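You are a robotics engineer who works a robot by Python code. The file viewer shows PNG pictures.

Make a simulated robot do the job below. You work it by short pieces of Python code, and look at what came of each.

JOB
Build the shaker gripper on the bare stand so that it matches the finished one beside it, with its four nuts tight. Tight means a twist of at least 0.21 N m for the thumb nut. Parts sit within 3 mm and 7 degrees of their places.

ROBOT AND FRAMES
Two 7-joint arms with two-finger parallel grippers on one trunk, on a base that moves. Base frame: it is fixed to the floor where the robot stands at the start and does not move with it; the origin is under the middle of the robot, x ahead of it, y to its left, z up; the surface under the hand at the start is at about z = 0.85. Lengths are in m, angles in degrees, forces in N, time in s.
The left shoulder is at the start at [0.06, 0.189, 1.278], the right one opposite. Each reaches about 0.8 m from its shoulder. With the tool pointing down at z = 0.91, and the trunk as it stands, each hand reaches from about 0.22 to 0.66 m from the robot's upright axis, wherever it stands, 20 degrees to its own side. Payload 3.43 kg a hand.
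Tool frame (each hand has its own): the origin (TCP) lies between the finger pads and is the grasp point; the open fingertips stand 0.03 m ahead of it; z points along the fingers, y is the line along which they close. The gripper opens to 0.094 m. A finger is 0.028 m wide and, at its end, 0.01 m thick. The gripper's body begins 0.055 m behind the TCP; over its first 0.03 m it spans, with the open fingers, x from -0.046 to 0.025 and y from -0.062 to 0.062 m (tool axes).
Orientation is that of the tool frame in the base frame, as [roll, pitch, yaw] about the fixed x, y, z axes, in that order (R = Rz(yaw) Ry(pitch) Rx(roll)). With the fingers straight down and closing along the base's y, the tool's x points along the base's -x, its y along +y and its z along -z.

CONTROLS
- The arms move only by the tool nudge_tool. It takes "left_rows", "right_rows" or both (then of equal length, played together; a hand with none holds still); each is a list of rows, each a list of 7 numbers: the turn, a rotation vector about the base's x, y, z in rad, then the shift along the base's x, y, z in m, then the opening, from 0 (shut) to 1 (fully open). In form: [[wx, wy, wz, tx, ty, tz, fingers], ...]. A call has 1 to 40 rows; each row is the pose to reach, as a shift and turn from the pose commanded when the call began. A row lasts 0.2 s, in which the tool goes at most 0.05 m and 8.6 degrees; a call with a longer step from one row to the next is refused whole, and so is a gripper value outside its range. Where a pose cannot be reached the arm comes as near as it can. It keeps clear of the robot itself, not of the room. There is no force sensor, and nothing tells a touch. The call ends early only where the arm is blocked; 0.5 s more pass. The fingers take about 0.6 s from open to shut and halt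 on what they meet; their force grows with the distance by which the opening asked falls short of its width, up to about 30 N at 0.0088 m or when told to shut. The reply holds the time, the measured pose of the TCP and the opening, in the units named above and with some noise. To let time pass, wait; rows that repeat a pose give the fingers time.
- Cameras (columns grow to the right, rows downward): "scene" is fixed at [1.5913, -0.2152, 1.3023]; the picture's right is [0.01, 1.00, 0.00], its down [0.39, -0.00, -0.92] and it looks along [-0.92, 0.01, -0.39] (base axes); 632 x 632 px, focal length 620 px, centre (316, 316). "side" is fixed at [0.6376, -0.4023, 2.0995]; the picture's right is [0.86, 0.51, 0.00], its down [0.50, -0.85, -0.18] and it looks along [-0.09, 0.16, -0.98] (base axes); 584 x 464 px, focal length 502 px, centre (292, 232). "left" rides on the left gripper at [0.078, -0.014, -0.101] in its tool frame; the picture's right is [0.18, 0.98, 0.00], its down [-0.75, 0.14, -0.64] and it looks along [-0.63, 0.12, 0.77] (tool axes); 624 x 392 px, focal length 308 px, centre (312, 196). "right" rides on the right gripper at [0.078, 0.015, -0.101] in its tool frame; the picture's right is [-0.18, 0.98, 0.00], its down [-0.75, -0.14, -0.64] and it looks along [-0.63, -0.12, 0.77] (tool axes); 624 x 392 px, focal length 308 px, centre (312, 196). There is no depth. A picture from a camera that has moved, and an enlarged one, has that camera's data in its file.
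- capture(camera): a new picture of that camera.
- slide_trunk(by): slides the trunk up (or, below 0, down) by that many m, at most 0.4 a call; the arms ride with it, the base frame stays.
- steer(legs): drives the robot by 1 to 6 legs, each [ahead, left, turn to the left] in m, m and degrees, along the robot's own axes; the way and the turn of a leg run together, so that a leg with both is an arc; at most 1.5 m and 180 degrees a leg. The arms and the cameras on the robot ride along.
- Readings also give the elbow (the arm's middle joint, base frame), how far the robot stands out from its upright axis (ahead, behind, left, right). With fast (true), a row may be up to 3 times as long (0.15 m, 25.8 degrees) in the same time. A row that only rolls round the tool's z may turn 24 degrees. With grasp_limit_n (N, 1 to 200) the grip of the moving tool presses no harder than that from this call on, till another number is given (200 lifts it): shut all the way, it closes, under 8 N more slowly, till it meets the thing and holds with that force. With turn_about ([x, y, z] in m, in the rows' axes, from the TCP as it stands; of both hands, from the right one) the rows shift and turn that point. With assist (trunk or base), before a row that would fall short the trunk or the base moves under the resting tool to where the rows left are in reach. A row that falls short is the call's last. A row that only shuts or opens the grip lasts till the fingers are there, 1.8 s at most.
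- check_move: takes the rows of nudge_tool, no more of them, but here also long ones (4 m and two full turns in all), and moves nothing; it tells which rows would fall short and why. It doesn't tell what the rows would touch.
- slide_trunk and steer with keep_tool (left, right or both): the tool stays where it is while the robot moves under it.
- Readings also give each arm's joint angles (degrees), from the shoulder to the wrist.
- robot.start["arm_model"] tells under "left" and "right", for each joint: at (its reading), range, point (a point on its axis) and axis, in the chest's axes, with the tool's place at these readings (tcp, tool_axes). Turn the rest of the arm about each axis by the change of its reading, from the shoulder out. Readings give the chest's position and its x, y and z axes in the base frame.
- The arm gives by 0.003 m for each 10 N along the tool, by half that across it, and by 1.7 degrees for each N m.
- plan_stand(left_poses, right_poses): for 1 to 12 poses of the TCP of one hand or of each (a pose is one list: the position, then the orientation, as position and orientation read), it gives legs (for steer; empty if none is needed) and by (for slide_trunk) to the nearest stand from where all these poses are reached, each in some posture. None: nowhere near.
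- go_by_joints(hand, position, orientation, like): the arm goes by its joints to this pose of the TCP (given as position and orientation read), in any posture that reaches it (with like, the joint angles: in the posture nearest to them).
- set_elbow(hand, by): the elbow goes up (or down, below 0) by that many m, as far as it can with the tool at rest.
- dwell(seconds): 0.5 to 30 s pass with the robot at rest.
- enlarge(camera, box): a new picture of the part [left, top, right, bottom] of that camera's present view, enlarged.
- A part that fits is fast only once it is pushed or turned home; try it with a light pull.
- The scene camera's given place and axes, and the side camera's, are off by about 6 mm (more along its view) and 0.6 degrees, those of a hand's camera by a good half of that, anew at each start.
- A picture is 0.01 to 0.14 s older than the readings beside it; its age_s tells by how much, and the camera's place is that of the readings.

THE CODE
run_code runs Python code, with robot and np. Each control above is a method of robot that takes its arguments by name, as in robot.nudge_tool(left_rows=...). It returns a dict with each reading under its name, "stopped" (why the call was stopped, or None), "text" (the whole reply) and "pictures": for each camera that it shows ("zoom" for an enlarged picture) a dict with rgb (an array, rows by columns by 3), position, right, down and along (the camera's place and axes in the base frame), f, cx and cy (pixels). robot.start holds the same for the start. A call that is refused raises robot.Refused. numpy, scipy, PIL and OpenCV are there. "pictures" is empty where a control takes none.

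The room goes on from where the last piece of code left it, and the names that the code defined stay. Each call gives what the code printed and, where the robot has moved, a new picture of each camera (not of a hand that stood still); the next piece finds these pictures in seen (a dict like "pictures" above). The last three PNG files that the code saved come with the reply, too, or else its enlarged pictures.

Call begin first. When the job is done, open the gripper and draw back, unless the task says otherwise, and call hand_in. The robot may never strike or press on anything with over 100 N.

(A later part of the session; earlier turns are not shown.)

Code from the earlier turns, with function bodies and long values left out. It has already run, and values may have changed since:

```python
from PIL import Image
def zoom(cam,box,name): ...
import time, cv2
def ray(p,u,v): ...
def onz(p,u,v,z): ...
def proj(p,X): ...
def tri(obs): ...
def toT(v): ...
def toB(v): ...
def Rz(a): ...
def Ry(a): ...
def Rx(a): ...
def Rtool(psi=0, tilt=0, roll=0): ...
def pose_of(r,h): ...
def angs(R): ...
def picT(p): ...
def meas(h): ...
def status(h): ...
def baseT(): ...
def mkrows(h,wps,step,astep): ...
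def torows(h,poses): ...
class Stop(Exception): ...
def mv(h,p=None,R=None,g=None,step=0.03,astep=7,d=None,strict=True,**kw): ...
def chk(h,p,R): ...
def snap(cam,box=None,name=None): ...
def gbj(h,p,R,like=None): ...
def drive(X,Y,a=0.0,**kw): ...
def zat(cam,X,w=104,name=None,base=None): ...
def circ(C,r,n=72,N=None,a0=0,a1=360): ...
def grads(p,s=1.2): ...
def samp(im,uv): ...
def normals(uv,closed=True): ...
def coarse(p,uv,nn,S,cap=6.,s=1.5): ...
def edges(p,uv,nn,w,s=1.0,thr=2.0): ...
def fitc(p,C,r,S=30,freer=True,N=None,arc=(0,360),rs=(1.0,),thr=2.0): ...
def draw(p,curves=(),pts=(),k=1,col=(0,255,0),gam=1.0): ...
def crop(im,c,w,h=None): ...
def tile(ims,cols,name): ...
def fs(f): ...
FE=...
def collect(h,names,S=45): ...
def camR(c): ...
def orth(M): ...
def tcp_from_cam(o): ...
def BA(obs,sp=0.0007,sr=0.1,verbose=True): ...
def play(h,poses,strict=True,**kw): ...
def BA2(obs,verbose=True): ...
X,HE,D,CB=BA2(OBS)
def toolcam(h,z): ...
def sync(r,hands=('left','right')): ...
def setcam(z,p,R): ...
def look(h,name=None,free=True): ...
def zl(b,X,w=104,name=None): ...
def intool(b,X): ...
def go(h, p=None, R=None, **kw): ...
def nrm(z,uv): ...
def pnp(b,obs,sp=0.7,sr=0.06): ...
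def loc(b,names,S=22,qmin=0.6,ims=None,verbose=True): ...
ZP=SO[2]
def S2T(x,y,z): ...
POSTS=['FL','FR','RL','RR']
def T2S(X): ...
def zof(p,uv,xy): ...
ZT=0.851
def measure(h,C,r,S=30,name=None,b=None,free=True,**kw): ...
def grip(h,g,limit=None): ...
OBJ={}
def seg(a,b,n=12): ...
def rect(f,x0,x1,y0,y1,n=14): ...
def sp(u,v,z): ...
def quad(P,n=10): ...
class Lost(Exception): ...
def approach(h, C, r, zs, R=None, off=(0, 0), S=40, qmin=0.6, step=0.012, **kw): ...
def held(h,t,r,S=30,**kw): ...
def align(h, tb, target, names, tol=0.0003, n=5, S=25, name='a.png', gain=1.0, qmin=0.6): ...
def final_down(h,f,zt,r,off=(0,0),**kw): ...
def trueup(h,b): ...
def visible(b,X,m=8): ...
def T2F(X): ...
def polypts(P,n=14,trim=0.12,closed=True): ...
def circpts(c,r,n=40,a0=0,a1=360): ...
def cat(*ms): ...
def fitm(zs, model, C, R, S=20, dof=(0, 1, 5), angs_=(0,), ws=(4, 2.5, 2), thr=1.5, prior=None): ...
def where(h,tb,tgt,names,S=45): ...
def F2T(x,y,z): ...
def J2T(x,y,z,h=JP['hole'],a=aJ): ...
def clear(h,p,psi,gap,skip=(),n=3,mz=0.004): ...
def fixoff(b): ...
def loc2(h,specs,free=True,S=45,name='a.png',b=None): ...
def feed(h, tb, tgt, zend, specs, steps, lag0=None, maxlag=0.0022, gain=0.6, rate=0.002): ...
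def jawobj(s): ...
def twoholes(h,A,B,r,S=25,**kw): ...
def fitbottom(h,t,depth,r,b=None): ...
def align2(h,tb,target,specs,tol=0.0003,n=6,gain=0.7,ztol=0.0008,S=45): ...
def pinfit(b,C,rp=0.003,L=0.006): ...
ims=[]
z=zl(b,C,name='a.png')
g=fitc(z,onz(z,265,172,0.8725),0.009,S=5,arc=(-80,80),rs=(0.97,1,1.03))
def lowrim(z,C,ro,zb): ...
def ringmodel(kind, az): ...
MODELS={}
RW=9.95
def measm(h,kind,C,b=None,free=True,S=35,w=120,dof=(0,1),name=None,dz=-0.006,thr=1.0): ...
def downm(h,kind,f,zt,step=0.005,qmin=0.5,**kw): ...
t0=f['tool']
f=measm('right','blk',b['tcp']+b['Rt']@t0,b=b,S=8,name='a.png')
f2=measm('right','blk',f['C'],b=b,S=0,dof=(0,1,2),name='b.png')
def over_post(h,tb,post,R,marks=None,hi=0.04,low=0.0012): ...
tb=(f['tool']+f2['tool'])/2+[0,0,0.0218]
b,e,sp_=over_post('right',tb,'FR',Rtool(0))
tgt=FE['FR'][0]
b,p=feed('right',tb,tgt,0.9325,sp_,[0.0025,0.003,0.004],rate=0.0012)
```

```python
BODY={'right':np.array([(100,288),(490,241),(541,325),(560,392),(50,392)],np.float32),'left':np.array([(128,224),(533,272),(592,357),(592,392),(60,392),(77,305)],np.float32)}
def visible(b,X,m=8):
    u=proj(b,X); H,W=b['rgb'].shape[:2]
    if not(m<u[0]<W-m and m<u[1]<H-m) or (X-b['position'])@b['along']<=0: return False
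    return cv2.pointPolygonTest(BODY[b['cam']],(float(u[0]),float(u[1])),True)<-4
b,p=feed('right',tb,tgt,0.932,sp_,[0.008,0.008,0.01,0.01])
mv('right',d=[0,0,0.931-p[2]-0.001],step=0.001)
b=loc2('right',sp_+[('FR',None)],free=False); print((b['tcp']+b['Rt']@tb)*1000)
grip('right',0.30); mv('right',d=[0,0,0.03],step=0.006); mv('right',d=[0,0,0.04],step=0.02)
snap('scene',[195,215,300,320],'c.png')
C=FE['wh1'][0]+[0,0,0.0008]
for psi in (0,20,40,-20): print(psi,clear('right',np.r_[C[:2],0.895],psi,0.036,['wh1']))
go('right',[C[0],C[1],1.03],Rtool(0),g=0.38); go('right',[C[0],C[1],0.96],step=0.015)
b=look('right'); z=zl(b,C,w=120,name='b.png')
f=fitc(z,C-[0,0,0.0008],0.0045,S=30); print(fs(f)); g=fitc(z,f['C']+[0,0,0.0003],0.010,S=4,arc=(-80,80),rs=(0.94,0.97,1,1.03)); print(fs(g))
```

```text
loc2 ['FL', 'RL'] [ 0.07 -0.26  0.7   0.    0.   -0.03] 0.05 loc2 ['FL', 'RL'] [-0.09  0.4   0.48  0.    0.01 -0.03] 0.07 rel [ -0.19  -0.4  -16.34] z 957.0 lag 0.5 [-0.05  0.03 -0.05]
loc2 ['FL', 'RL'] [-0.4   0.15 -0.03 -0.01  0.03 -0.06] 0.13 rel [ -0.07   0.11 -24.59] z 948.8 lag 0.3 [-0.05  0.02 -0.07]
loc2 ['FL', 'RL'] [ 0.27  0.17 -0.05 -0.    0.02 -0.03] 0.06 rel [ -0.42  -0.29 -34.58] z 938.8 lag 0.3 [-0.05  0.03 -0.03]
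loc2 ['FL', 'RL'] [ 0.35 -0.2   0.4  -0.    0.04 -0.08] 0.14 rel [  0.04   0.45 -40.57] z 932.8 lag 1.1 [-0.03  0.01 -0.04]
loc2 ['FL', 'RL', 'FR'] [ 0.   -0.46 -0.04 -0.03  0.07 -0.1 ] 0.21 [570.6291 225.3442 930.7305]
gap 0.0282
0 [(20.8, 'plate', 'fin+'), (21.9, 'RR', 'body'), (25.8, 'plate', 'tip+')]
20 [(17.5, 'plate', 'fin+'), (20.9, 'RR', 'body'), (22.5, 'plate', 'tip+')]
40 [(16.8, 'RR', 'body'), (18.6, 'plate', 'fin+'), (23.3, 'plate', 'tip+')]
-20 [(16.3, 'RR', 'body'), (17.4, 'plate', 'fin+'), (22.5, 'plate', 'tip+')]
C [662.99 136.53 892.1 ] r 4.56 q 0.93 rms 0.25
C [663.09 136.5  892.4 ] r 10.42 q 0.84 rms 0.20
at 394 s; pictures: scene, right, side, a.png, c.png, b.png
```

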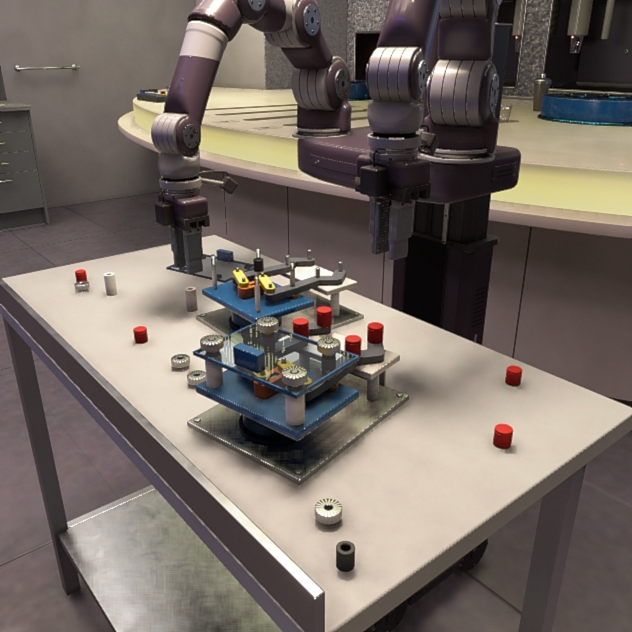

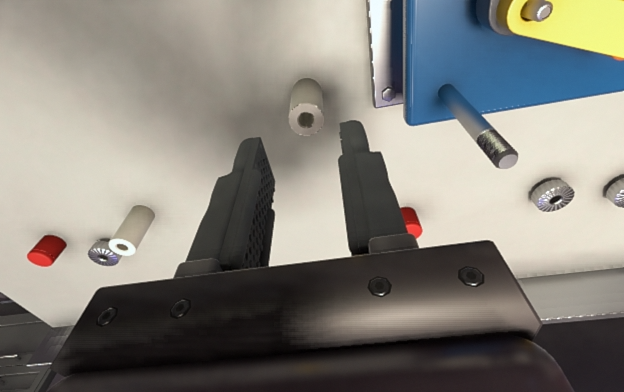

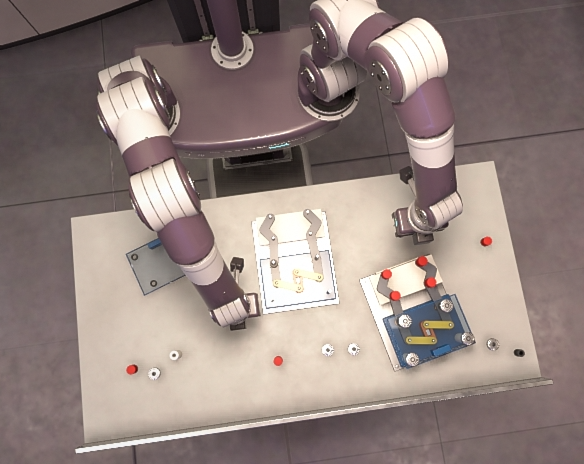

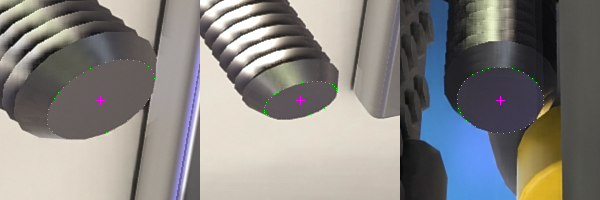

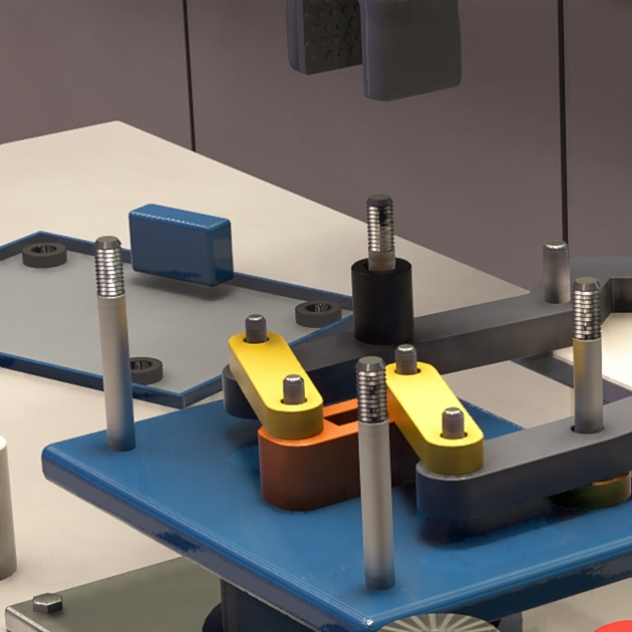

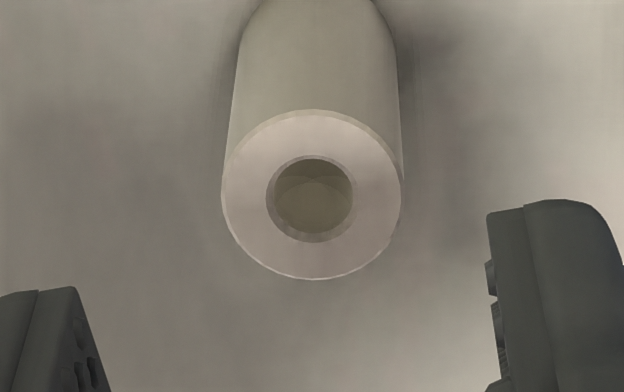

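```python
RW=10.42
OBJ['blkFR']=([FE['FR'][0][:2]],0.009,0.953)
def fakeb(h,p,R):
    return setcam(dict(cam=h,f=307.5,cx=312.,cy=196.,rgb=np.zeros((392,624,3),np.uint8)),np.asarray(p,float),R)
def fingerhide(b,X,gap):
    c=HE[b['cam']][0]; t=intool(b,X)
    for s in np.linspace(0.3,1,60):
        q=c+(t-c)*s
        if abs(q[0])<0.018 and -0.06<q[2]<0.033 and abs(q[1])<gap/2+0.02: return True
    return False
def marks_at(h,p,R,gap=0.02):
    b=fakeb(h,p,R); return [n for n in POSTS if visible(b,FE[n][0],m=14) and not fingerhide(b,FE[n][0],gap)]
for post in ('RR','RL'):
    for psi in range(-150,181,15):
        print(post,psi,[marks_at('right',FE[post][0]+[0,0,zz],Rtool(psi)) for zz in (0.053,0.03,-0.008)],clear('right',np.r_[FE[post][0][:2],0.963],psi,0.03,['plate','RR','RL'],n=1))
f=measm('right','wh',np.r_[f['C'][:2],0.893]); assert f['q']>0.6
f=downm('right','wh',f,0.04,step=0.01); f=downm('right','wh',f,0.010)
grip('right',0.0,limit=15)
f=measm('right','wh',f['C'],free=False); t0=f['tool']
mv('right',d=[0,0,0.02],step=0.007); mv('right',d=[0,0,0.14],step=0.025)
b=look('right'); f=measm('right','wh',b['tcp']+b['Rt']@t0,b=b,S=8,name='a.png'); f2=measm('right','wh',f['C'],b=b,S=0,dof=(0,1,2))
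def lowend(h,b,t,L,ro,name=None):
    Cb=b['tcp']+b['Rt']@(t+[0,0,L]); z=zl(b,Cb); g=lowrim(z,Cb,ro,Cb[2]); print('low',fs(g),intool(b,g['C'])*1000)
    if name: Image.fromarray(draw(z,[g['curve']],[g['uv']],gam=0.7)).save(name)
    return intool(b,g['C']),g['q']
tl,ql=lowend('right',b,f['tool'],0.0413,0.01042,'b.png')
```

```text
RR -150 [['FL', 'RL'], ['FL'], ['FL']] [(0.5, 'jawR', 'tip-')]
RR -135 [['FL'], ['FL'], []] [(1.0, 'jawR', 'tip-')]
RR -120 [['FL', 'FR'], ['FR'], ['FR']] [(3.6, 'jawR', 'tip-')]
RR -105 [['FR'], ['FR'], ['FR']] [(3.4, 'jawR', 'tip-')]
RR -90 [['FR'], ['FR'], ['FR']] [(0.5, 'jawR', 'tip-')]
RR -75 [['FR'], ['FR'], ['FR']] [(1.0, 'jawR', 'tip-')]
RR -60 [['FR'], ['FR'], ['FR']] [(6.9, 'jawR', 'tip-')]
RR -45 [[], ['FR'], ['FR']] [(12.0, 'jawR', 'tip-')]
RR -30 [[], [], []] [(16.7, 'jawR', 'tip-')]
RR -15 [[], [], []] [(14.8, 'linkR', 'tip+')]
RR 0 [['RL'], ['RL'], []] [(9.5, 'linkR', 'tip+')]
RR 15 [['RL'], ['RL'], []] [(5.1, 'linkR', 'tip+')]
RR 30 [['FL', 'RL'], ['RL'], ['RL']] [(0.5, 'jawR', 'tip+')]
RR 45 [['FL', 'RL'], ['FL', 'FR'], ['FR']] [(1.0, 'jawR', 'tip+')]
RR 60 [['FL', 'FR'], ['FL', 'FR'], ['FL', 'FR']] [(3.6, 'jawR', 'tip+')]
RR 75 [['FL', 'FR'], ['FL', 'FR'], ['FL', 'FR']] [(3.4, 'jawR', 'tip+')]
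RR 90 [['FR'], ['FR'], ['FR']] [(0.5, 'jawR', 'tip+')]
RR 105 [['FR'], ['FR'], []] [(1.0, 'jawR', 'tip+')]
RR 120 [['FR'], ['FR'], []] [(6.9, 'jawR', 'tip+')]
RR 135 [['FR'], ['FR'], []] [(12.0, 'jawR', 'tip+')]
RR 150 [['RL'], ['RL'], []] [(16.7, 'jawR', 'tip+')]
RR 165 [['RL'], ['RL'], ['RL']] [(14.8, 'linkR', 'tip-')]
RR 180 [['FL', 'RL'], ['RL'], ['RL']] [(9.5, 'linkR', 'tip-')]
RL -150 [['RR'], ['RR'], ['RR']] [(16.5, 'jawL', 'tip-')]
RL -135 [['RR'], [], []] [(11.9, 'jawL', 'tip-')]
RL -120 [[], [], []] [(6.8, 'jawL', 'tip-')]
RL -105 [['FL'], ['FL'], []] [(0.9, 'jawL', 'tip-')]
RL -90 [['FL'], ['FL'], ['FL']] [(0.6, 'jawL', 'tip-')]
RL -75 [['FL'], ['FL'], ['FL']] [(3.4, 'jawL', 'tip-')]
RL -60 [['FL', 'FR'], ['FL', 'FR'], ['FL']] [(3.5, 'jawL', 'tip-')]
RL -45 [['FL', 'FR'], ['FL', 'FR'], ['FL', 'FR']] [(0.9, 'jawL', 'tip-')]
RL -30 [['FL', 'FR', 'RR'], ['FL', 'FR', 'RR'], ['FL']] [(0.6, 'jawL', 'tip-')]
RL -15 [['FR', 'RR'], ['RR'], ['RR']] [(6.2, 'jawL', 'tip-')]
RL 0 [['RR'], ['RR'], ['RR']] [(11.6, 'jawL', 'tip-')]
RL 15 [['RR'], ['RR'], []] [(16.1, 'jawL', 'tip-')]
RL 30 [['RR'], [], []] [(16.5, 'jawL', 'tip+')]
RL 45 [[], [], []] [(11.9, 'jawL', 'tip+')]
RL 60 [[], [], ['FL']] [(6.8, 'jawL', 'tip+')]
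RL 75 [['FL'], ['FL'], ['FL']] [(0.9, 'jawL', 'tip+')]
RL 90 [['FL'], ['FL'], ['FL']] [(0.6, 'jawL', 'tip+')]
RL 105 [['FL'], ['FL'], ['FL']] [(3.4, 'jawL', 'tip+')]
RL 120 [['FL'], ['FL'], ['FL']] [(3.5, 'jawL', 'tip+')]
RL 135 [['FL', 'FR'], ['FL'], []] [(0.9, 'jawL', 'tip+')]
RL 150 [['FL', 'FR'], ['FL', 'FR'], []] [(0.6, 'jawL', 'tip+')]
RL 165 [['FR'], ['FR'], []] [(6.2, 'jawL', 'tip+')]
RL 180 [['FR', 'RR'], ['FR', 'RR'], ['FR']] [(11.6, 'jawL', 'tip+')]
fitm C [662.99 136.53 893.  ] a 0.00 q 0.91 rms 0.53
   tool [-0.16  0.1  66.86]
fitm C [663.36 136.23 893.  ] a 0.00 q 0.87 rms 0.46
   tool [-0.6  -0.13 40.23]
fitm C [662.59 136.67 893.  ] a 0.00 q 0.69 rms 0.43
   tool [0.91 0.27 9.89]
gap 0.0196
fitm C [662.42 136.71 893.  ] a 0.00 q 0.68 rms 0.51
   tool [ 0.82  0.19 10.33]
fitm C [ 662.43  136.43 1052.8 ] a 0.00 q 0.65 rms 0.54
   tool [ 0.81  0.18 10.33]
fitm C [ 662.59  136.37 1052.57] a 0.00 q 0.69 rms 0.62
   tool [ 0.66  0.13 10.55]
low C [ 662.25  136.5  1011.5 ] r 10.42 q 0.78 rms 0.18 [ 0.9487  0.2582 51.6278]
at 401 s; pictures: scene, right, side, a.png, b.png
```

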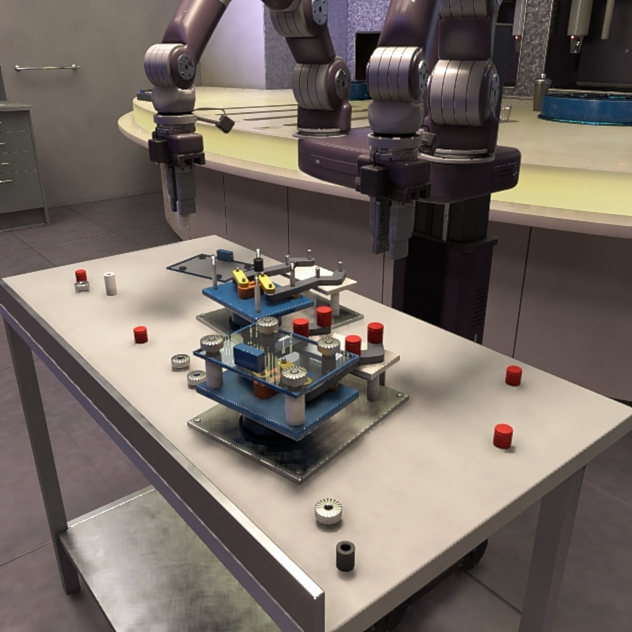

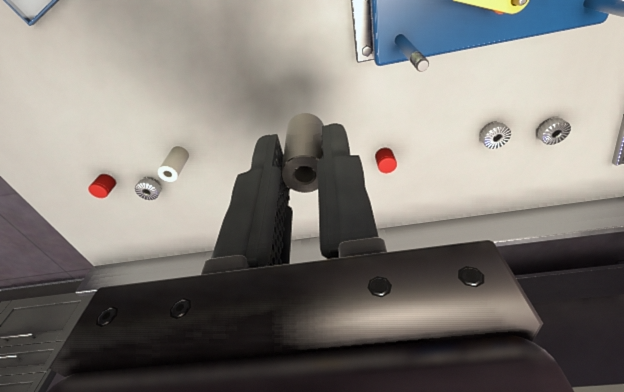

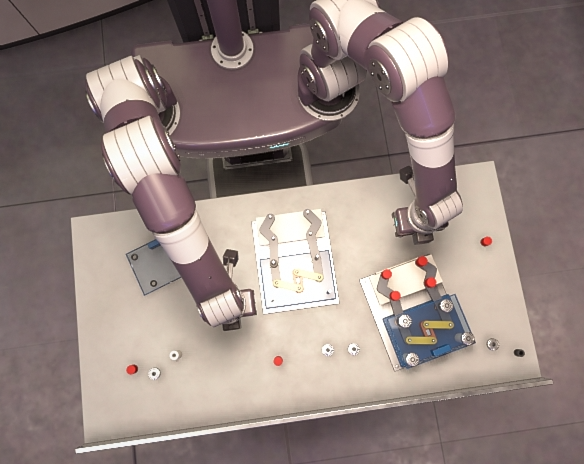

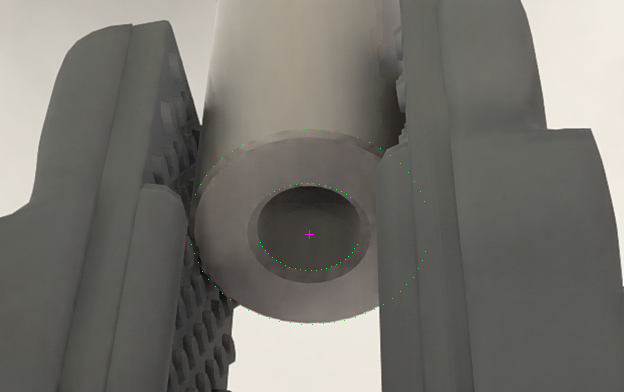

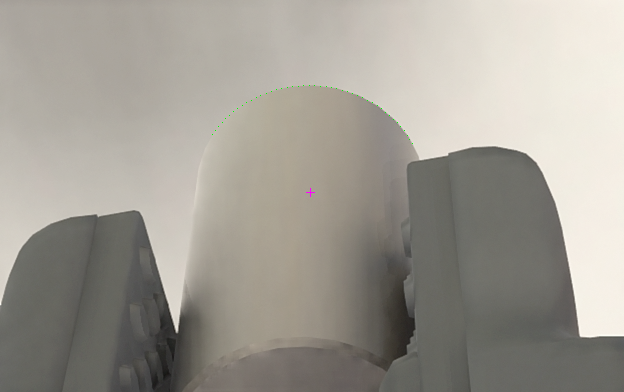

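```python
tb=np.array([0.00085,0.00022,0.0523]); OBJ.pop('wh1'); FE.pop('wh1')
mv('right',d=[0,0,0.012])
b,e,sp_=over_post('right',tb,'RR',Rtool(66),marks=['FR','FL'],hi=0.035); assert np.hypot(*e[:2])<0.0007
tgt=FE['RR'][0]
b,p=feed('right',tb,tgt,0.912,sp_,[0.0025,0.003,0.004],rate=0.0012)
assert p[2]<ZP-0.006
b,p=feed('right',tb,tgt,0.912,sp_,[0.008,0.008,0.012,0.014,0.014])
snap('scene',[170,215,275,320],'c.png')
```

```text
loc2 ['FR', 'FL', 'RR'] [-0.48  0.52  0.03  0.02 -0.    0.03] 0.08 
loc2 ['FR', 'FL'] [0.19 0.12 0.43 0.01 0.   0.  ] 0.02   err [-0.7  -0.26 -0.25] ang [65.89  0.23  0.04]
loc2 ['FR', 'FL'] [-0.55 -0.31 -0.13 -0.    0.   -0.01] 0.02   err [ 0.6   0.63 -0.56] ang [65.87  0.25  0.01]
loc2 ['FR', 'FL'] [-0.43 -0.16  0.34  0.    0.   -0.01] 0.02   err [ 0.5   0.55 -0.5 ] ang [65.87  0.26  0.01]
loc2 ['FR', 'FL'] [ 0.14 -0.16 -0.44 -0.01 -0.   -0.02] 0.03   err [-0.09  0.31  0.51] ang [65.87  0.29  0.01]
loc2 ['FR', 'FL'] [ 0.   -0.12 -0.1  -0.   -0.   -0.02] 0.03 loc2 ['FR', 'FL'] [ 0.29 -0.16  0.19 -0.    0.   -0.02] 0.03 rel [ 0.7  -0.06 -0.62] z 972.7 lag 1.2 [65.87  0.28 -0.01]
loc2 ['FR', 'FL'] [ 0.48 -0.5  -0.41 -0.   -0.   -0.  ] 0.01 rel [-0.02 -0.25 -4.74] z 968.6 lag 0.1 [65.88  0.3  -0.03]
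loc2 ['FR', 'FL'] [-0.33 -0.86  0.33 -0.    0.   -0.03] 0.05 rel [ 0.28  0.07 -8.2 ] z 965.2 lag 0.6 [65.89  0.27  0.01]
loc2 ['FR', 'FL'] [-0.33 -0.86  0.32  0.    0.   -0.03] 0.05 loc2 ['FR', 'FL'] [ 0.89  0.42 -0.66 -0.01 -0.01 -0.01] 0.02 rel [  0.26   0.43 -15.59] z 957.8 lag 0.6 [65.87  0.22 -0.02]
loc2 ['FR', 'FL'] [ 0.92 -0.63  0.12 -0.   -0.   -0.04] 0.06 rel [ -0.52   0.24 -24.91] z 948.5 lag -0.7 [65.88  0.26  0.03]
loc2 ['FR', 'FL'] [ 0.15 -0.51  0.41 -0.    0.   -0.05] 0.06 rel [ -0.56  -0.59 -35.97] z 937.4 lag 0.2 [65.88  0.3  -0.  ]
loc2 ['FR', 'FL'] [-0.64 -0.09 -0.57 -0.02 -0.   -0.04] 0.06 rel [  0.19  -0.34 -50.03] z 923.3 lag 0.2 [65.89  0.26 -0.01]
loc2 ['FR', 'FL'] [-0.06  0.03 -0.42 -0.03 -0.   -0.07] 0.09 rel [  0.14   0.41 -61.17] z 912.2 lag 0.4 [65.87  0.19  0.07]
at 417 s; pictures: scene, right, side, a.png, c.png
```

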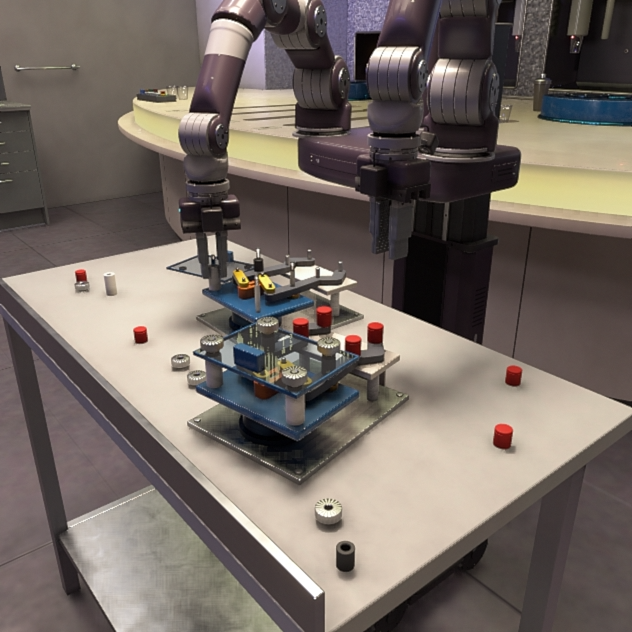

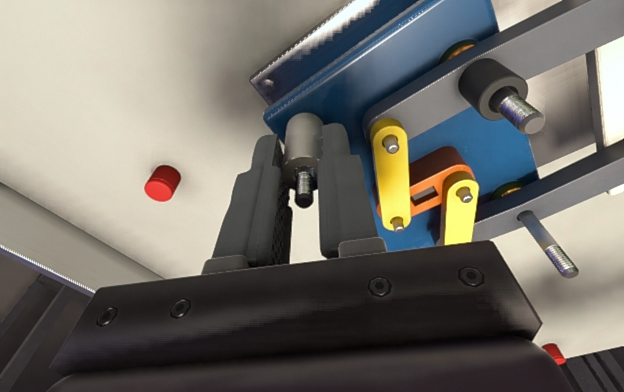

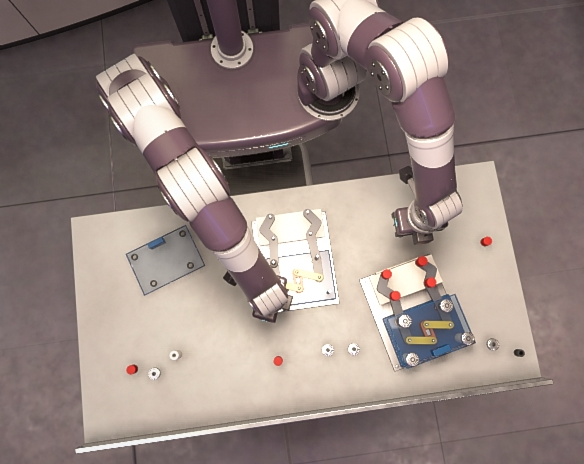

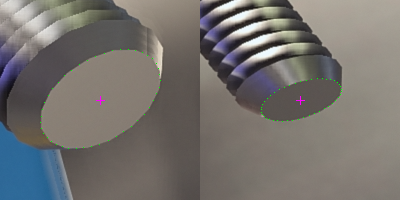

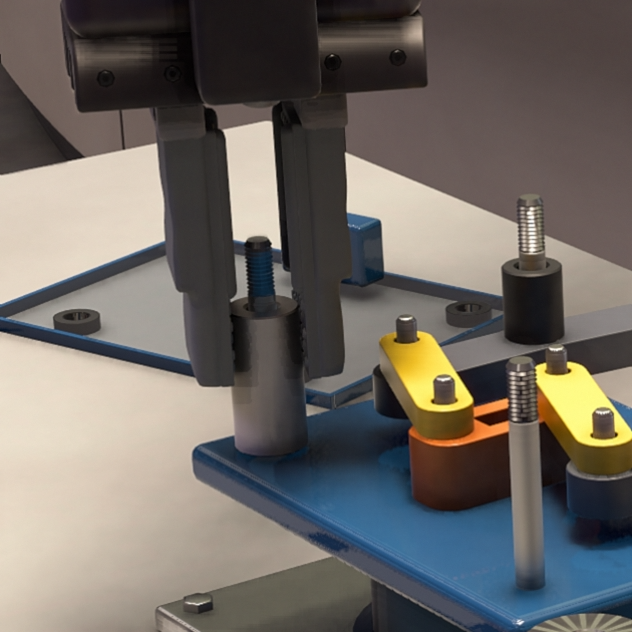

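```python
mv('right',d=[0,0,-0.0018],step=0.001)
grip('right',0.30); mv('right',d=[0,0,0.03],step=0.006); mv('right',d=[0,0,0.05],step=0.02)
OBJ['whRR']=([FE['RR'][0][:2]],0.0105,0.953)
mv('right',[0.62,0.03,1.04],Rtool(0),g=0.40)
mv('left',[0.50,0.62,1.05])
r=robot.slide_trunk(by=0.04); sync(r); print(r['chest position'])
drive(0.245,0.235)
C=np.r_[OBJ['wh2'][0][0],0.893]
for psi in (0,20,-20): print(psi,clear('right',np.r_[C[:2],0.903],psi,0.038,['wh2']))
go('right',[C[0],C[1],1.03],Rtool(0)); go('right',[C[0],C[1],0.965],step=0.015); status('right')
f=measm('right','wh',C,S=70,name='a.png'); assert f['q']>0.6
f=downm('right','wh',f,0.04,step=0.01); f=downm('right','wh',f,0.010)
grip('right',0.0,limit=15)
f=measm('right','wh',f['C'],free=False); t0=f['tool']
mv('right',d=[0,0,0.02],step=0.007); mv('right',d=[0,0,0.15],step=0.025); status('right')
b=look('right'); f=measm('right','wh',b['tcp']+b['Rt']@t0,b=b,S=8,name='a.png'); f2=measm('right','wh',f['C'],b=b,S=0,dof=(0,1,2))
tl,ql=lowend('right',b,f['tool'],0.0413,0.01042,'b.png')
```

```text
gap 0.0287
[0.2765, -0.0233, 1.2658]
base [ 0.2475  0.2354 -0.1   ]
0 [(67.5, 'red4', 'tip-'), (116.4, 'red4', 'tip+'), (148.9, 'lip', 'fin+')]
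20 [(67.3, 'red4', 'tip-'), (116.2, 'red4', 'tip+'), (137.9, 'lip', 'fin-')]
-20 [(65.5, 'red4', 'tip-'), (110.1, 'red4', 'tip+'), (137.9, 'lip', 'fin+')]
right t 430.8 pos [ 0.7456 -0.0361  0.964 ] ang [-0.1  0.2  0.2] gap 0.0376 err mm [-1.5 -1.9 -1. ] J [10.0, 49.0, 21.9, 80.1, 0.5, 28.8, -10.6]
fitm C [746.3  -35.51 893.  ] a 0.00 q 0.97 rms 0.39
   tool [-0.54 -0.28 71.69]
fitm C [746.28 -35.36 893.  ] a 0.00 q 0.91 rms 0.53
   tool [ 0.13 -0.65 40.55]
fitm C [746.46 -35.75 893.  ] a 0.00 q 0.71 rms 0.48
   tool [-0.44 -1.01  9.97]
gap 0.0202
fitm C [747.21 -34.88 893.  ] a 0.00 q 0.62 rms 0.55
   tool [-0.75  0.02 10.46]
right t 438.4 pos [ 0.7448 -0.036   1.0722] ang [-0.2 -0.1  0. ] gap 0.0202 err mm [-3.1 -1.3 -0.6] J [9.9, 35.7, 18.4, 85.4, 0.2, 40.5, -10.2]
fitm C [ 746.41  -35.21 1061.92] a 0.00 q 0.61 rms 0.55
   tool [-0.81  0.03 10.46]
fitm C [ 746.28  -35.17 1062.13] a 0.00 q 0.63 rms 0.61
   tool [-0.67  0.07 10.25]
low C [ 746.12  -34.92 1020.62] r 10.42 q 1.00 rms 0.20 [-0.5796  0.3055 51.7583]
at 438 s; pictures: scene, right, left, side, a.png, b.png
```

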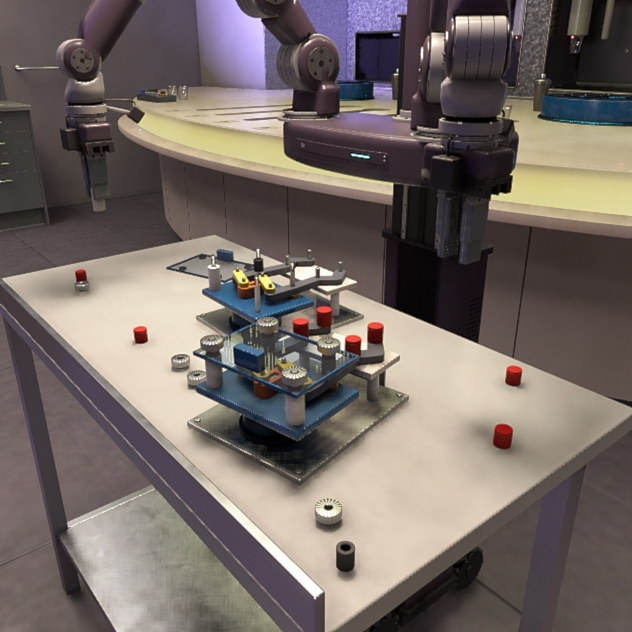

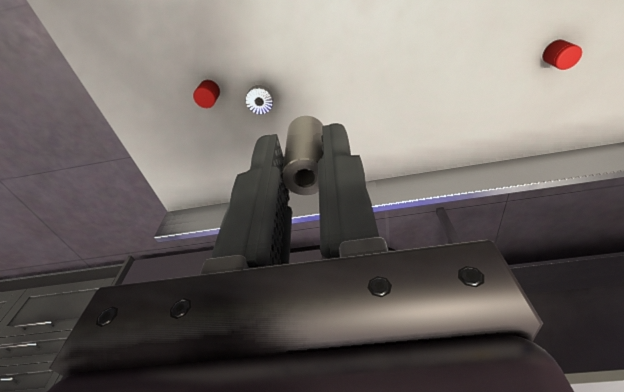

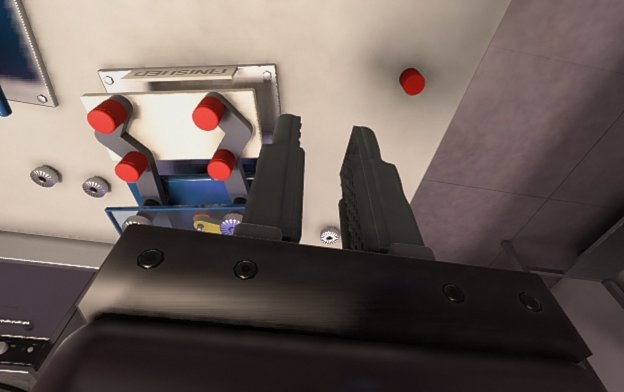

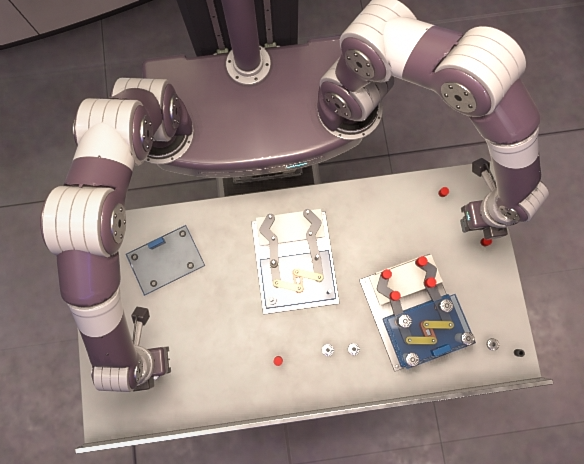

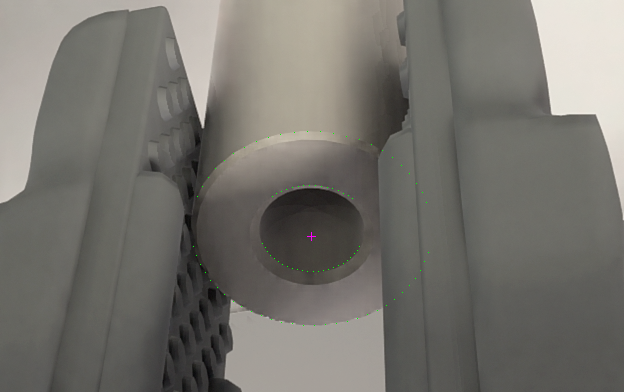

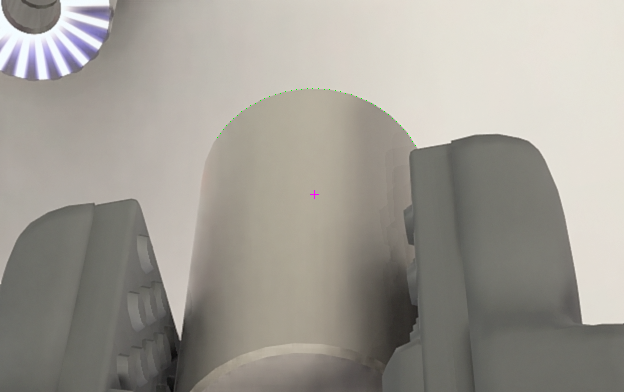

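```python
tb=np.array([-0.00062,0.00025,0.0523]); OBJ.pop('wh2')
b,e,sp_=over_post('right',tb,'RL',Rtool(-62),marks=['FL','FR'],hi=0.04); assert np.hypot(*e[:2])<0.0007
status('right'); tgt=FE['RL'][0]
b,p=feed('right',tb,tgt,0.912,sp_,[0.0025,0.003,0.004],rate=0.0012)
assert p[2]<ZP-0.006
b,p=feed('right',tb,tgt,0.912,sp_,[0.008,0.008,0.012,0.014,0.014])
snap('scene',[195,225,300,330],'c.png')
```

```text
loc2 ['FL', 'FR', 'RL'] [-0.58 -0.49  1.11  0.    0.02  0.09] 0.14 
loc2 ['FL', 'FR'] [ 0.2  -0.11 -0.45  0.01 -0.    0.02] 0.06   err [ 0.34 -0.28  1.08] ang [-62.03   0.08  -0.05]
loc2 ['FL', 'FR'] [ 0.54  0.34  0.36 -0.01  0.   -0.01] 0.04   err [-1.12 -1.13 -1.6 ] ang [-62.02   0.12   0.01]
loc2 ['FL', 'FR'] [ 0.25 -0.36  0.1  -0.01 -0.   -0.01] 0.02   err [-0.28  0.22  0.06] ang [-62.06   0.07   0.03]
loc2 ['FL', 'FR'] [-0.34 -0.12 -0.07 -0.01  0.   -0.03] 0.07   err [0.59 0.06 0.22] ang [-62.04   0.07   0.01]
loc2 ['FL', 'FR'] [ 0.74  0.06 -0.71 -0.   -0.01 -0.03] 0.06   err [-0.5   0.38  1.21] ang [-62.03   0.08  -0.01]
loc2 ['FL', 'FR'] [ 0.    0.14 -0.17 -0.01 -0.   -0.04] 0.08   err [-0.17 -0.34  0.25] ang [-62.02   0.12   0.02]
loc2 ['FL', 'FR'] [-0.03 -0.17 -0.09 -0.01 -0.   -0.03] 0.07   err [ 0.03 -0.01  0.08] ang [-62.02   0.11   0.02]
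right t 445.9 pos [0.652  0.3425 1.0271] ang [-62.  -0.   0.] gap 0.0202 err mm [ 0.6  1.9 -1.1] J [-41.3, 42.2, 20.3, 80.3, -0.2, 37.1, 103.2]
loc2 ['FL', 'FR'] [ 0.05 -0.28 -0.49 -0.   -0.   -0.03] 0.08 loc2 ['FL', 'FR'] [ 0.72 -0.47 -0.03 -0.   -0.    0.  ] 0.01 rel [-0.22  0.01 -1.55] z 971.8 lag -0.2 [-62.05   0.06   0.03]
loc2 ['FL', 'FR'] [ 0.21 -1.06  0.45 -0.01  0.   -0.02] 0.07 rel [ 0.19 -0.31 -4.39] z 969.0 lag -0.0 [-62.06   0.05   0.  ]
loc2 ['FL', 'FR'] [ 0.06 -0.25  0.5  -0.01  0.   -0.  ] 0.01 rel [-0.52 -0.54 -9.22] z 964.1 lag -0.9 [-62.03   0.03   0.1 ]
loc2 ['FL', 'FR'] [ 0.06 -0.26  0.49 -0.01  0.   -0.  ] 0.01 loc2 ['FL', 'FR'] [ 0.49 -0.64 -0.34 -0.01 -0.   -0.02] 0.06 rel [ -0.28   0.05 -17.23] z 956.1 lag -0.0 [-62.05   0.08  -0.03]
loc2 ['FL', 'FR'] [-0.11 -0.23  1.21 -0.04  0.01 -0.05] 0.11 rel [  0.08  -0.2  -24.35] z 949.0 lag 0.9 [-62.04   0.1   -0.01]
loc2 ['FL'] [-0.02 -0.19  0.17 -0.    0.    0.  ] 0.0 rel [ -0.12   0.5  -36.97] z 936.4 lag 0.3 [-61.98   0.09   0.05]
loc2 ['FL'] [ 0.81  0.27 -0.73  0.   -0.   -0.  ] 0.01 rel [ -0.14  -0.12 -50.84] z 922.5 lag 0.4 [-61.99   0.03   0.06]
loc2 ['FL'] [ 0.5  -0.11 -0.22  0.   -0.    0.  ] 0.0 rel [  0.13  -0.61 -62.44] z 910.9 lag -0.7 [-62.     0.09  -0.01]
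at 457 s; pictures: scene, right, side, a.png, c.png
```

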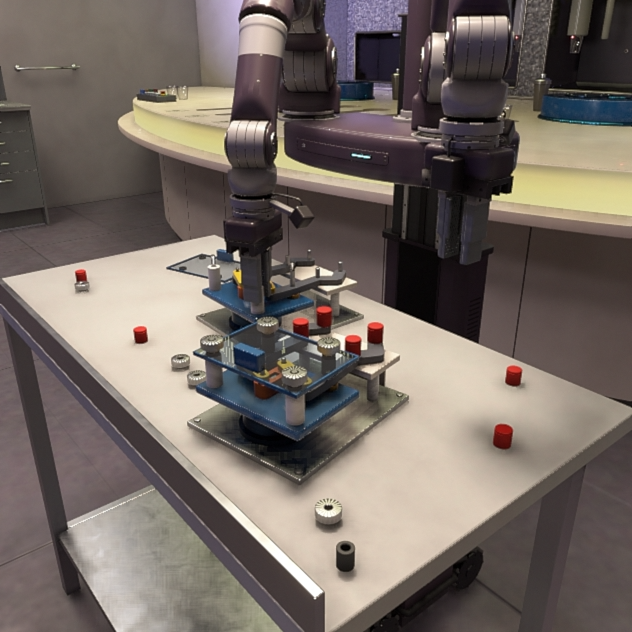

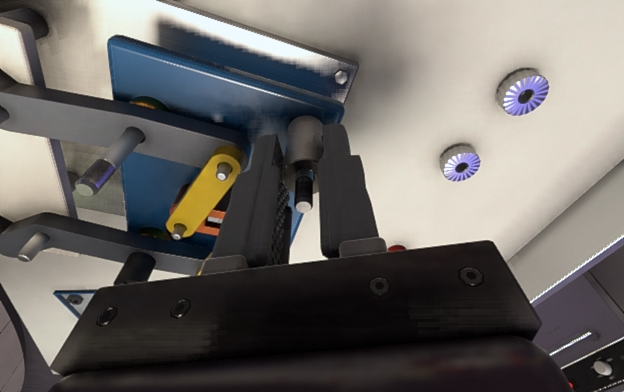

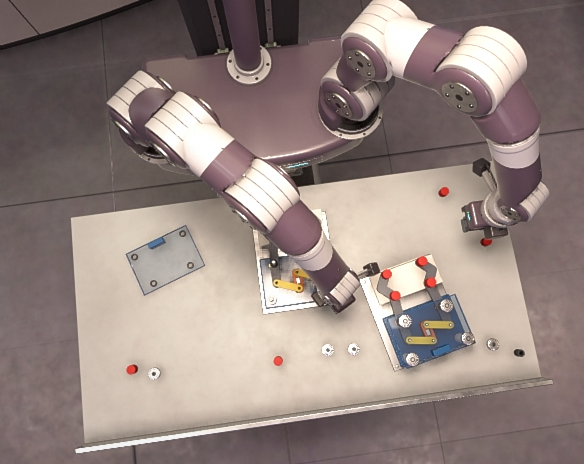

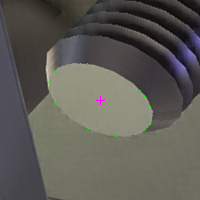

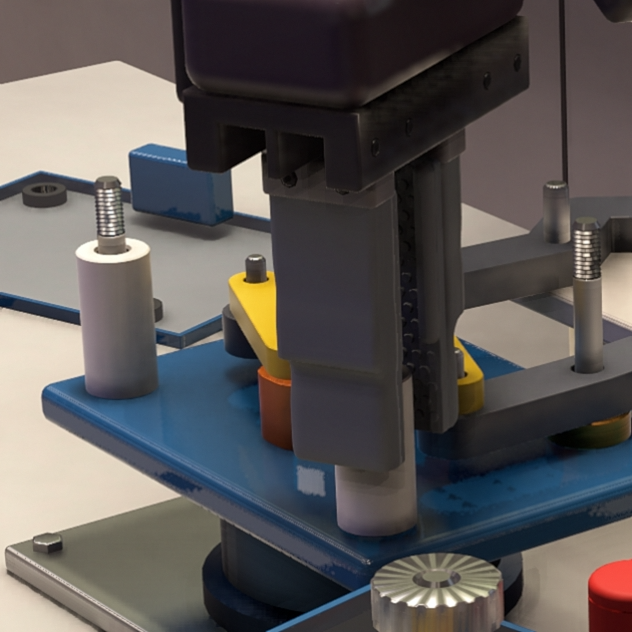

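```python
mv('right',d=[0,0.0003,-0.0005],step=0.001)
grip('right',0.30); mv('right',d=[0,0,0.03],step=0.006); mv('right',d=[0,0,0.05],step=0.02)
OBJ['whRL']=([FE['RL'][0][:2]],0.0105,0.953)
C=np.r_[OBJ['red4'][0][0],0.873]
for psi in (0,-30,-60,-80,60,100): print(psi,clear('right',np.r_[C[:2],0.888],psi,0.038,['red4']))
mv('right',[0.70,0.0,1.04],Rtool(-20),g=0.42); go('right',[C[0],C[1],0.99],Rtool(-20)); go('right',[C[0],C[1],0.94],step=0.015); status('right')
b=look('right'); z=zl(b,C-[0,0,0.01],w=120,name='a.png')
```

```text
gap 0.0286
0 [(7.4, 'nut4', 'tip+'), (56.4, 'nut4', 'tip-'), (130.5, 'lip', 'fin+')]
-30 [(9.0, 'nut4', 'tip+'), (58.0, 'nut4', 'tip-'), (115.2, 'lip', 'fin+')]
-60 [(9.4, 'nut4', 'tip+'), (49.0, 'nut4', 'tip-'), (108.2, 'lip', 'fin+')]
-80 [(18.6, 'nut4', 'tip+'), (41.3, 'nut4', 'tip-'), (109.2, 'lip', 'fin+')]
60 [(24.8, 'nut4', 'tip+'), (34.4, 'nut4', 'tip-'), (108.2, 'lip', 'fin-')]
100 [(18.6, 'nut4', 'tip-'), (41.3, 'nut4', 'tip+'), (109.2, 'lip', 'fin-')]
right t 467.4 pos [ 0.7654 -0.1439  0.9389] ang [-19.6   0.1  -0.4] gap 0.0392 err mm [ 0.8 -0.  -2.5] J [21.7, 60.8, 18.6, 63.3, -0.5, 37.0, -1.9]
at 467 s; pictures: scene, right, side, a.png
```

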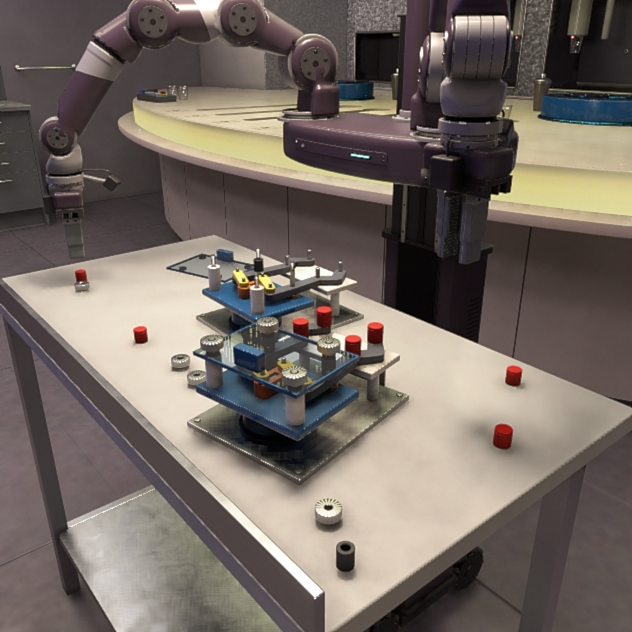

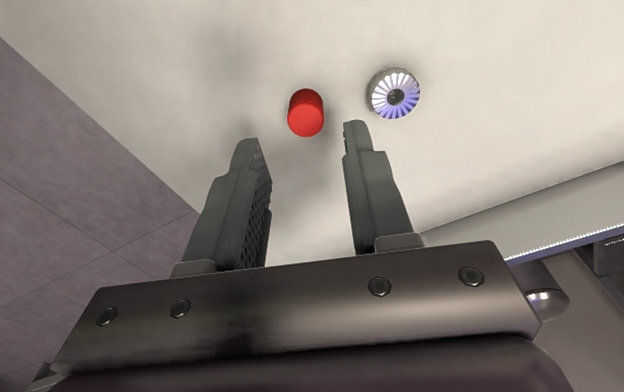

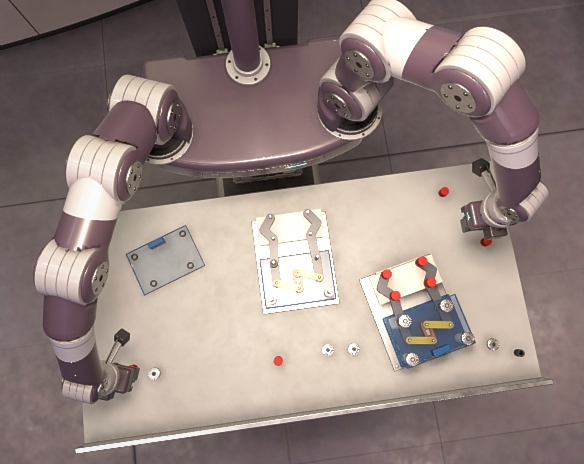

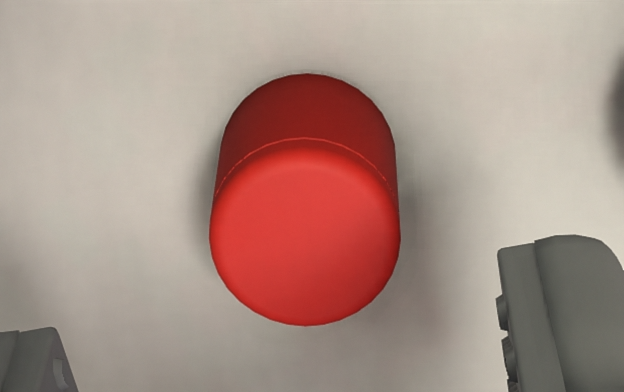

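```python
v=C-b['position']; az=np.degrees(np.arctan2(v[1],v[0]))
g1=fitc(z,onz(z,310,153,0.8515),0.011,S=10,arc=(az+100,az+260),rs=(0.96,1,1.04)); print(fs(g1))
for zt in (0.870,0.871,0.872,0.873):
    g2=fitc(z,np.r_[g1['C'][:2],zt],0.0109,S=15,arc=(az-80,az+80),rs=(0.97,1,1.03)); print(zt,fs(g2),(g2['C']-g1['C'])*1000)
Image.fromarray(draw(z,[g1['curve'],g2['curve']],[g1['uv']])).save('a.png')
mv('right',R=Rtool(60),d=[0,0,0.0]); b2=look('right'); z2=zl(b2,C-[0,0,0.01],w=120,name='b.png')
v=C-b2['position']; az=np.degrees(np.arctan2(v[1],v[0]))
g3=fitc(z2,g1['C'],g1['r'],S=30,arc=(az+100,az+260)); print(fs(g3))
```

```text
C [ 765.54 -143.61  851.5 ] r 10.90 q 1.00 rms 0.21
0.87 C [ 767.01 -144.58  870.  ] r 11.03 q 1.00 rms 0.21 [ 1.4665 -0.9643 18.5   ]
0.871 C [ 766.59 -144.3   871.  ] r 10.96 q 1.00 rms 0.21 [ 1.0536 -0.6906 19.5   ]
0.872 C [ 766.18 -144.03  872.  ] r 10.90 q 1.00 rms 0.21 [ 0.6402 -0.4172 20.5   ]
0.873 C [ 765.77 -143.76  873.  ] r 10.83 q 1.00 rms 0.21 [ 0.2269 -0.1437 21.5   ]
C [ 766.49 -144.65  851.5 ] r 10.93 q 1.00 rms 0.20
at 470 s; pictures: scene, right, side, a.png, b.png
```

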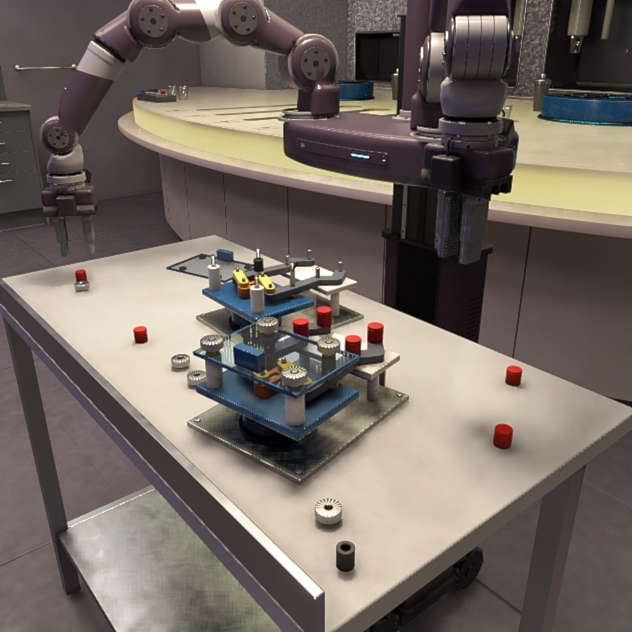

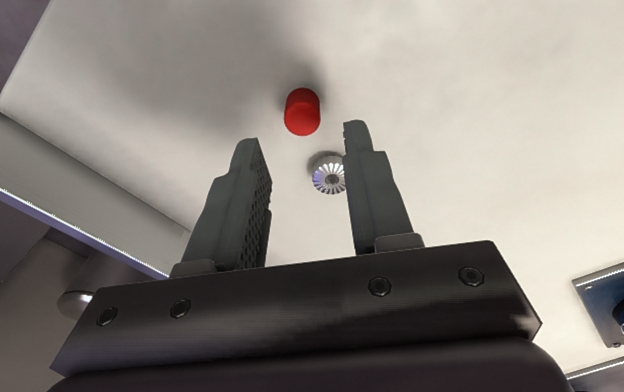

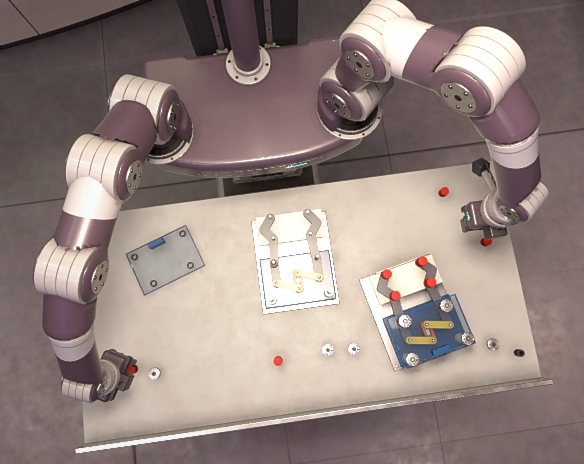

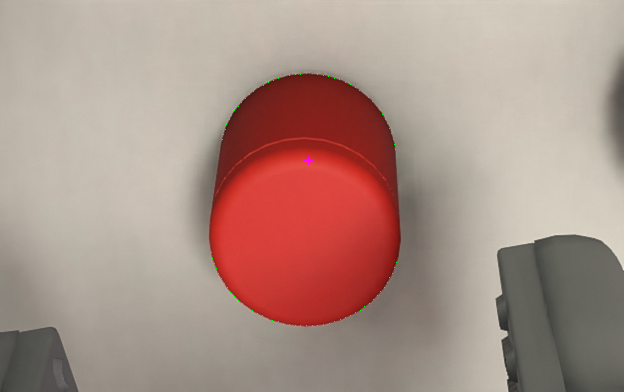

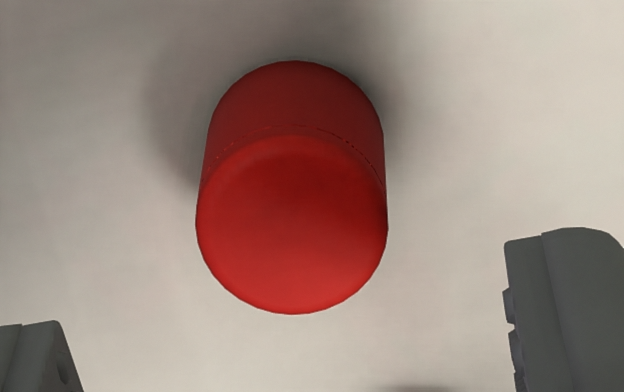

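```python
MODELS['cap']=lambda az,c: cat(c(10.92,0.5,40,az+105,az+255),c(10.8,22.5,40,az-75,az+75))
def pickcap(h,C,psi,start=None):
    f=measm(h,'cap',C,S=70,dz=0.012,w=130,name='a.png'); assert f['q']>0.6
    f=downm(h,'cap',f,0.064,step=0.01,dz=0.012,w=130); f=downm(h,'cap',f,0.036,dz=0.012,w=130)
    grip(h,0.0,limit=30)
    f=measm(h,'cap',f['C'],free=False,dz=0.012,w=130); t0=f['tool']
    mv(h,d=[0,0,0.02],step=0.007); mv(h,d=[0,0,0.11],step=0.025); status(h)
    b=look(h); f=measm(h,'cap',b['tcp']+b['Rt']@t0,b=b,S=8,dz=0.012,w=130); f2=measm(h,'cap',f['C'],b=b,S=0,dof=(0,1,2),dz=0.012,w=130,name='c.png')
    assert f['q']>0.55
    return (f['tool']+f2['tool'])/2
tb=pickcap('right',np.r_[g3['C'][:2],ZT],60); OBJ.pop('red4'); print(tb)
mv('right',[0.66,0.0,1.04],Rtool(0))
drive(0.12,0.25)
mv('right',S2T(-85,-20,1.055),Rtool(0)); status('right')
b=loc2('right',[(n,None) for n in POSTS],S=55); trueup('right',b); print()
CP={}; ims=[]
def cappin(b,n,x,y):
    C=S2T(x,y,0.9475) if n not in CP else CP[n]; z=zl(b,C); f=fitc(z,C,0.0025,S=30,rs=(0.92,1,1.08)); print(n,fs(f),T2S(f['C']))
    ims.append(crop(draw(z,[f['curve']],[f['uv']],k=2,gam=0.7),f['uv']*2,260)); return f,z
CPO={}
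for n,(x,y) in dict(mR=(-58.7,-44.2),tR=(-111,-44),mL=(-58.7,44.2),tL=(-111,44)).items():
    f,z=cappin(b,n,x,y); CPO[n]=[(z,*f['uv'])]
tile(ims,4,'b.png')
```

```text
fitm C [ 766.48 -144.65  851.  ] a 0.00 q 1.00 rms 0.23
   tool [ 0.75 -2.13 88.98]
fitm C [ 765.83 -144.2   851.  ] a 0.00 q 1.00 rms 0.30
   tool [-0.13  1.67 63.62]
fitm C [ 766.36 -144.45  851.  ] a 0.00 q 1.00 rms 0.41
   tool [ 0.02 -0.81 35.95]
gap 0.0209
fitm C [ 765.24 -144.88  851.  ] a 0.00 q 0.53 rms 0.44
   tool [ 0.04  0.36 36.3 ]
right t 476.1 pos [ 0.765  -0.1441  1.0192] ang [60.2 -0.   0.1] gap 0.0209 err mm [0.1 0.6 0.4] J [22.0, 50.1, 17.9, 68.4, 0.1, 43.6, -82.4]
fitm C [ 765.43 -143.69  981.56] a 0.00 q 0.54 rms 0.46
   tool [-0.15  0.07 36.3 ]
fitm C [ 764.9  -144.05  982.39] a 0.00 q 0.71 rms 0.48
   tool [ 0.43  0.36 35.47]
Traceback (most recent call last):
  File "code93", line 12, in <module>
    tb=pickcap('right',np.r_[g3['C'][:2],ZT],60); OBJ.pop('red4'); print(tb)
  File "code93", line 10, in pickcap
    assert f['q']>0.55
           ^^^^^^^^^^^
AssertionError
at 476 s; pictures: scene, right, side, a.png, c.png
```

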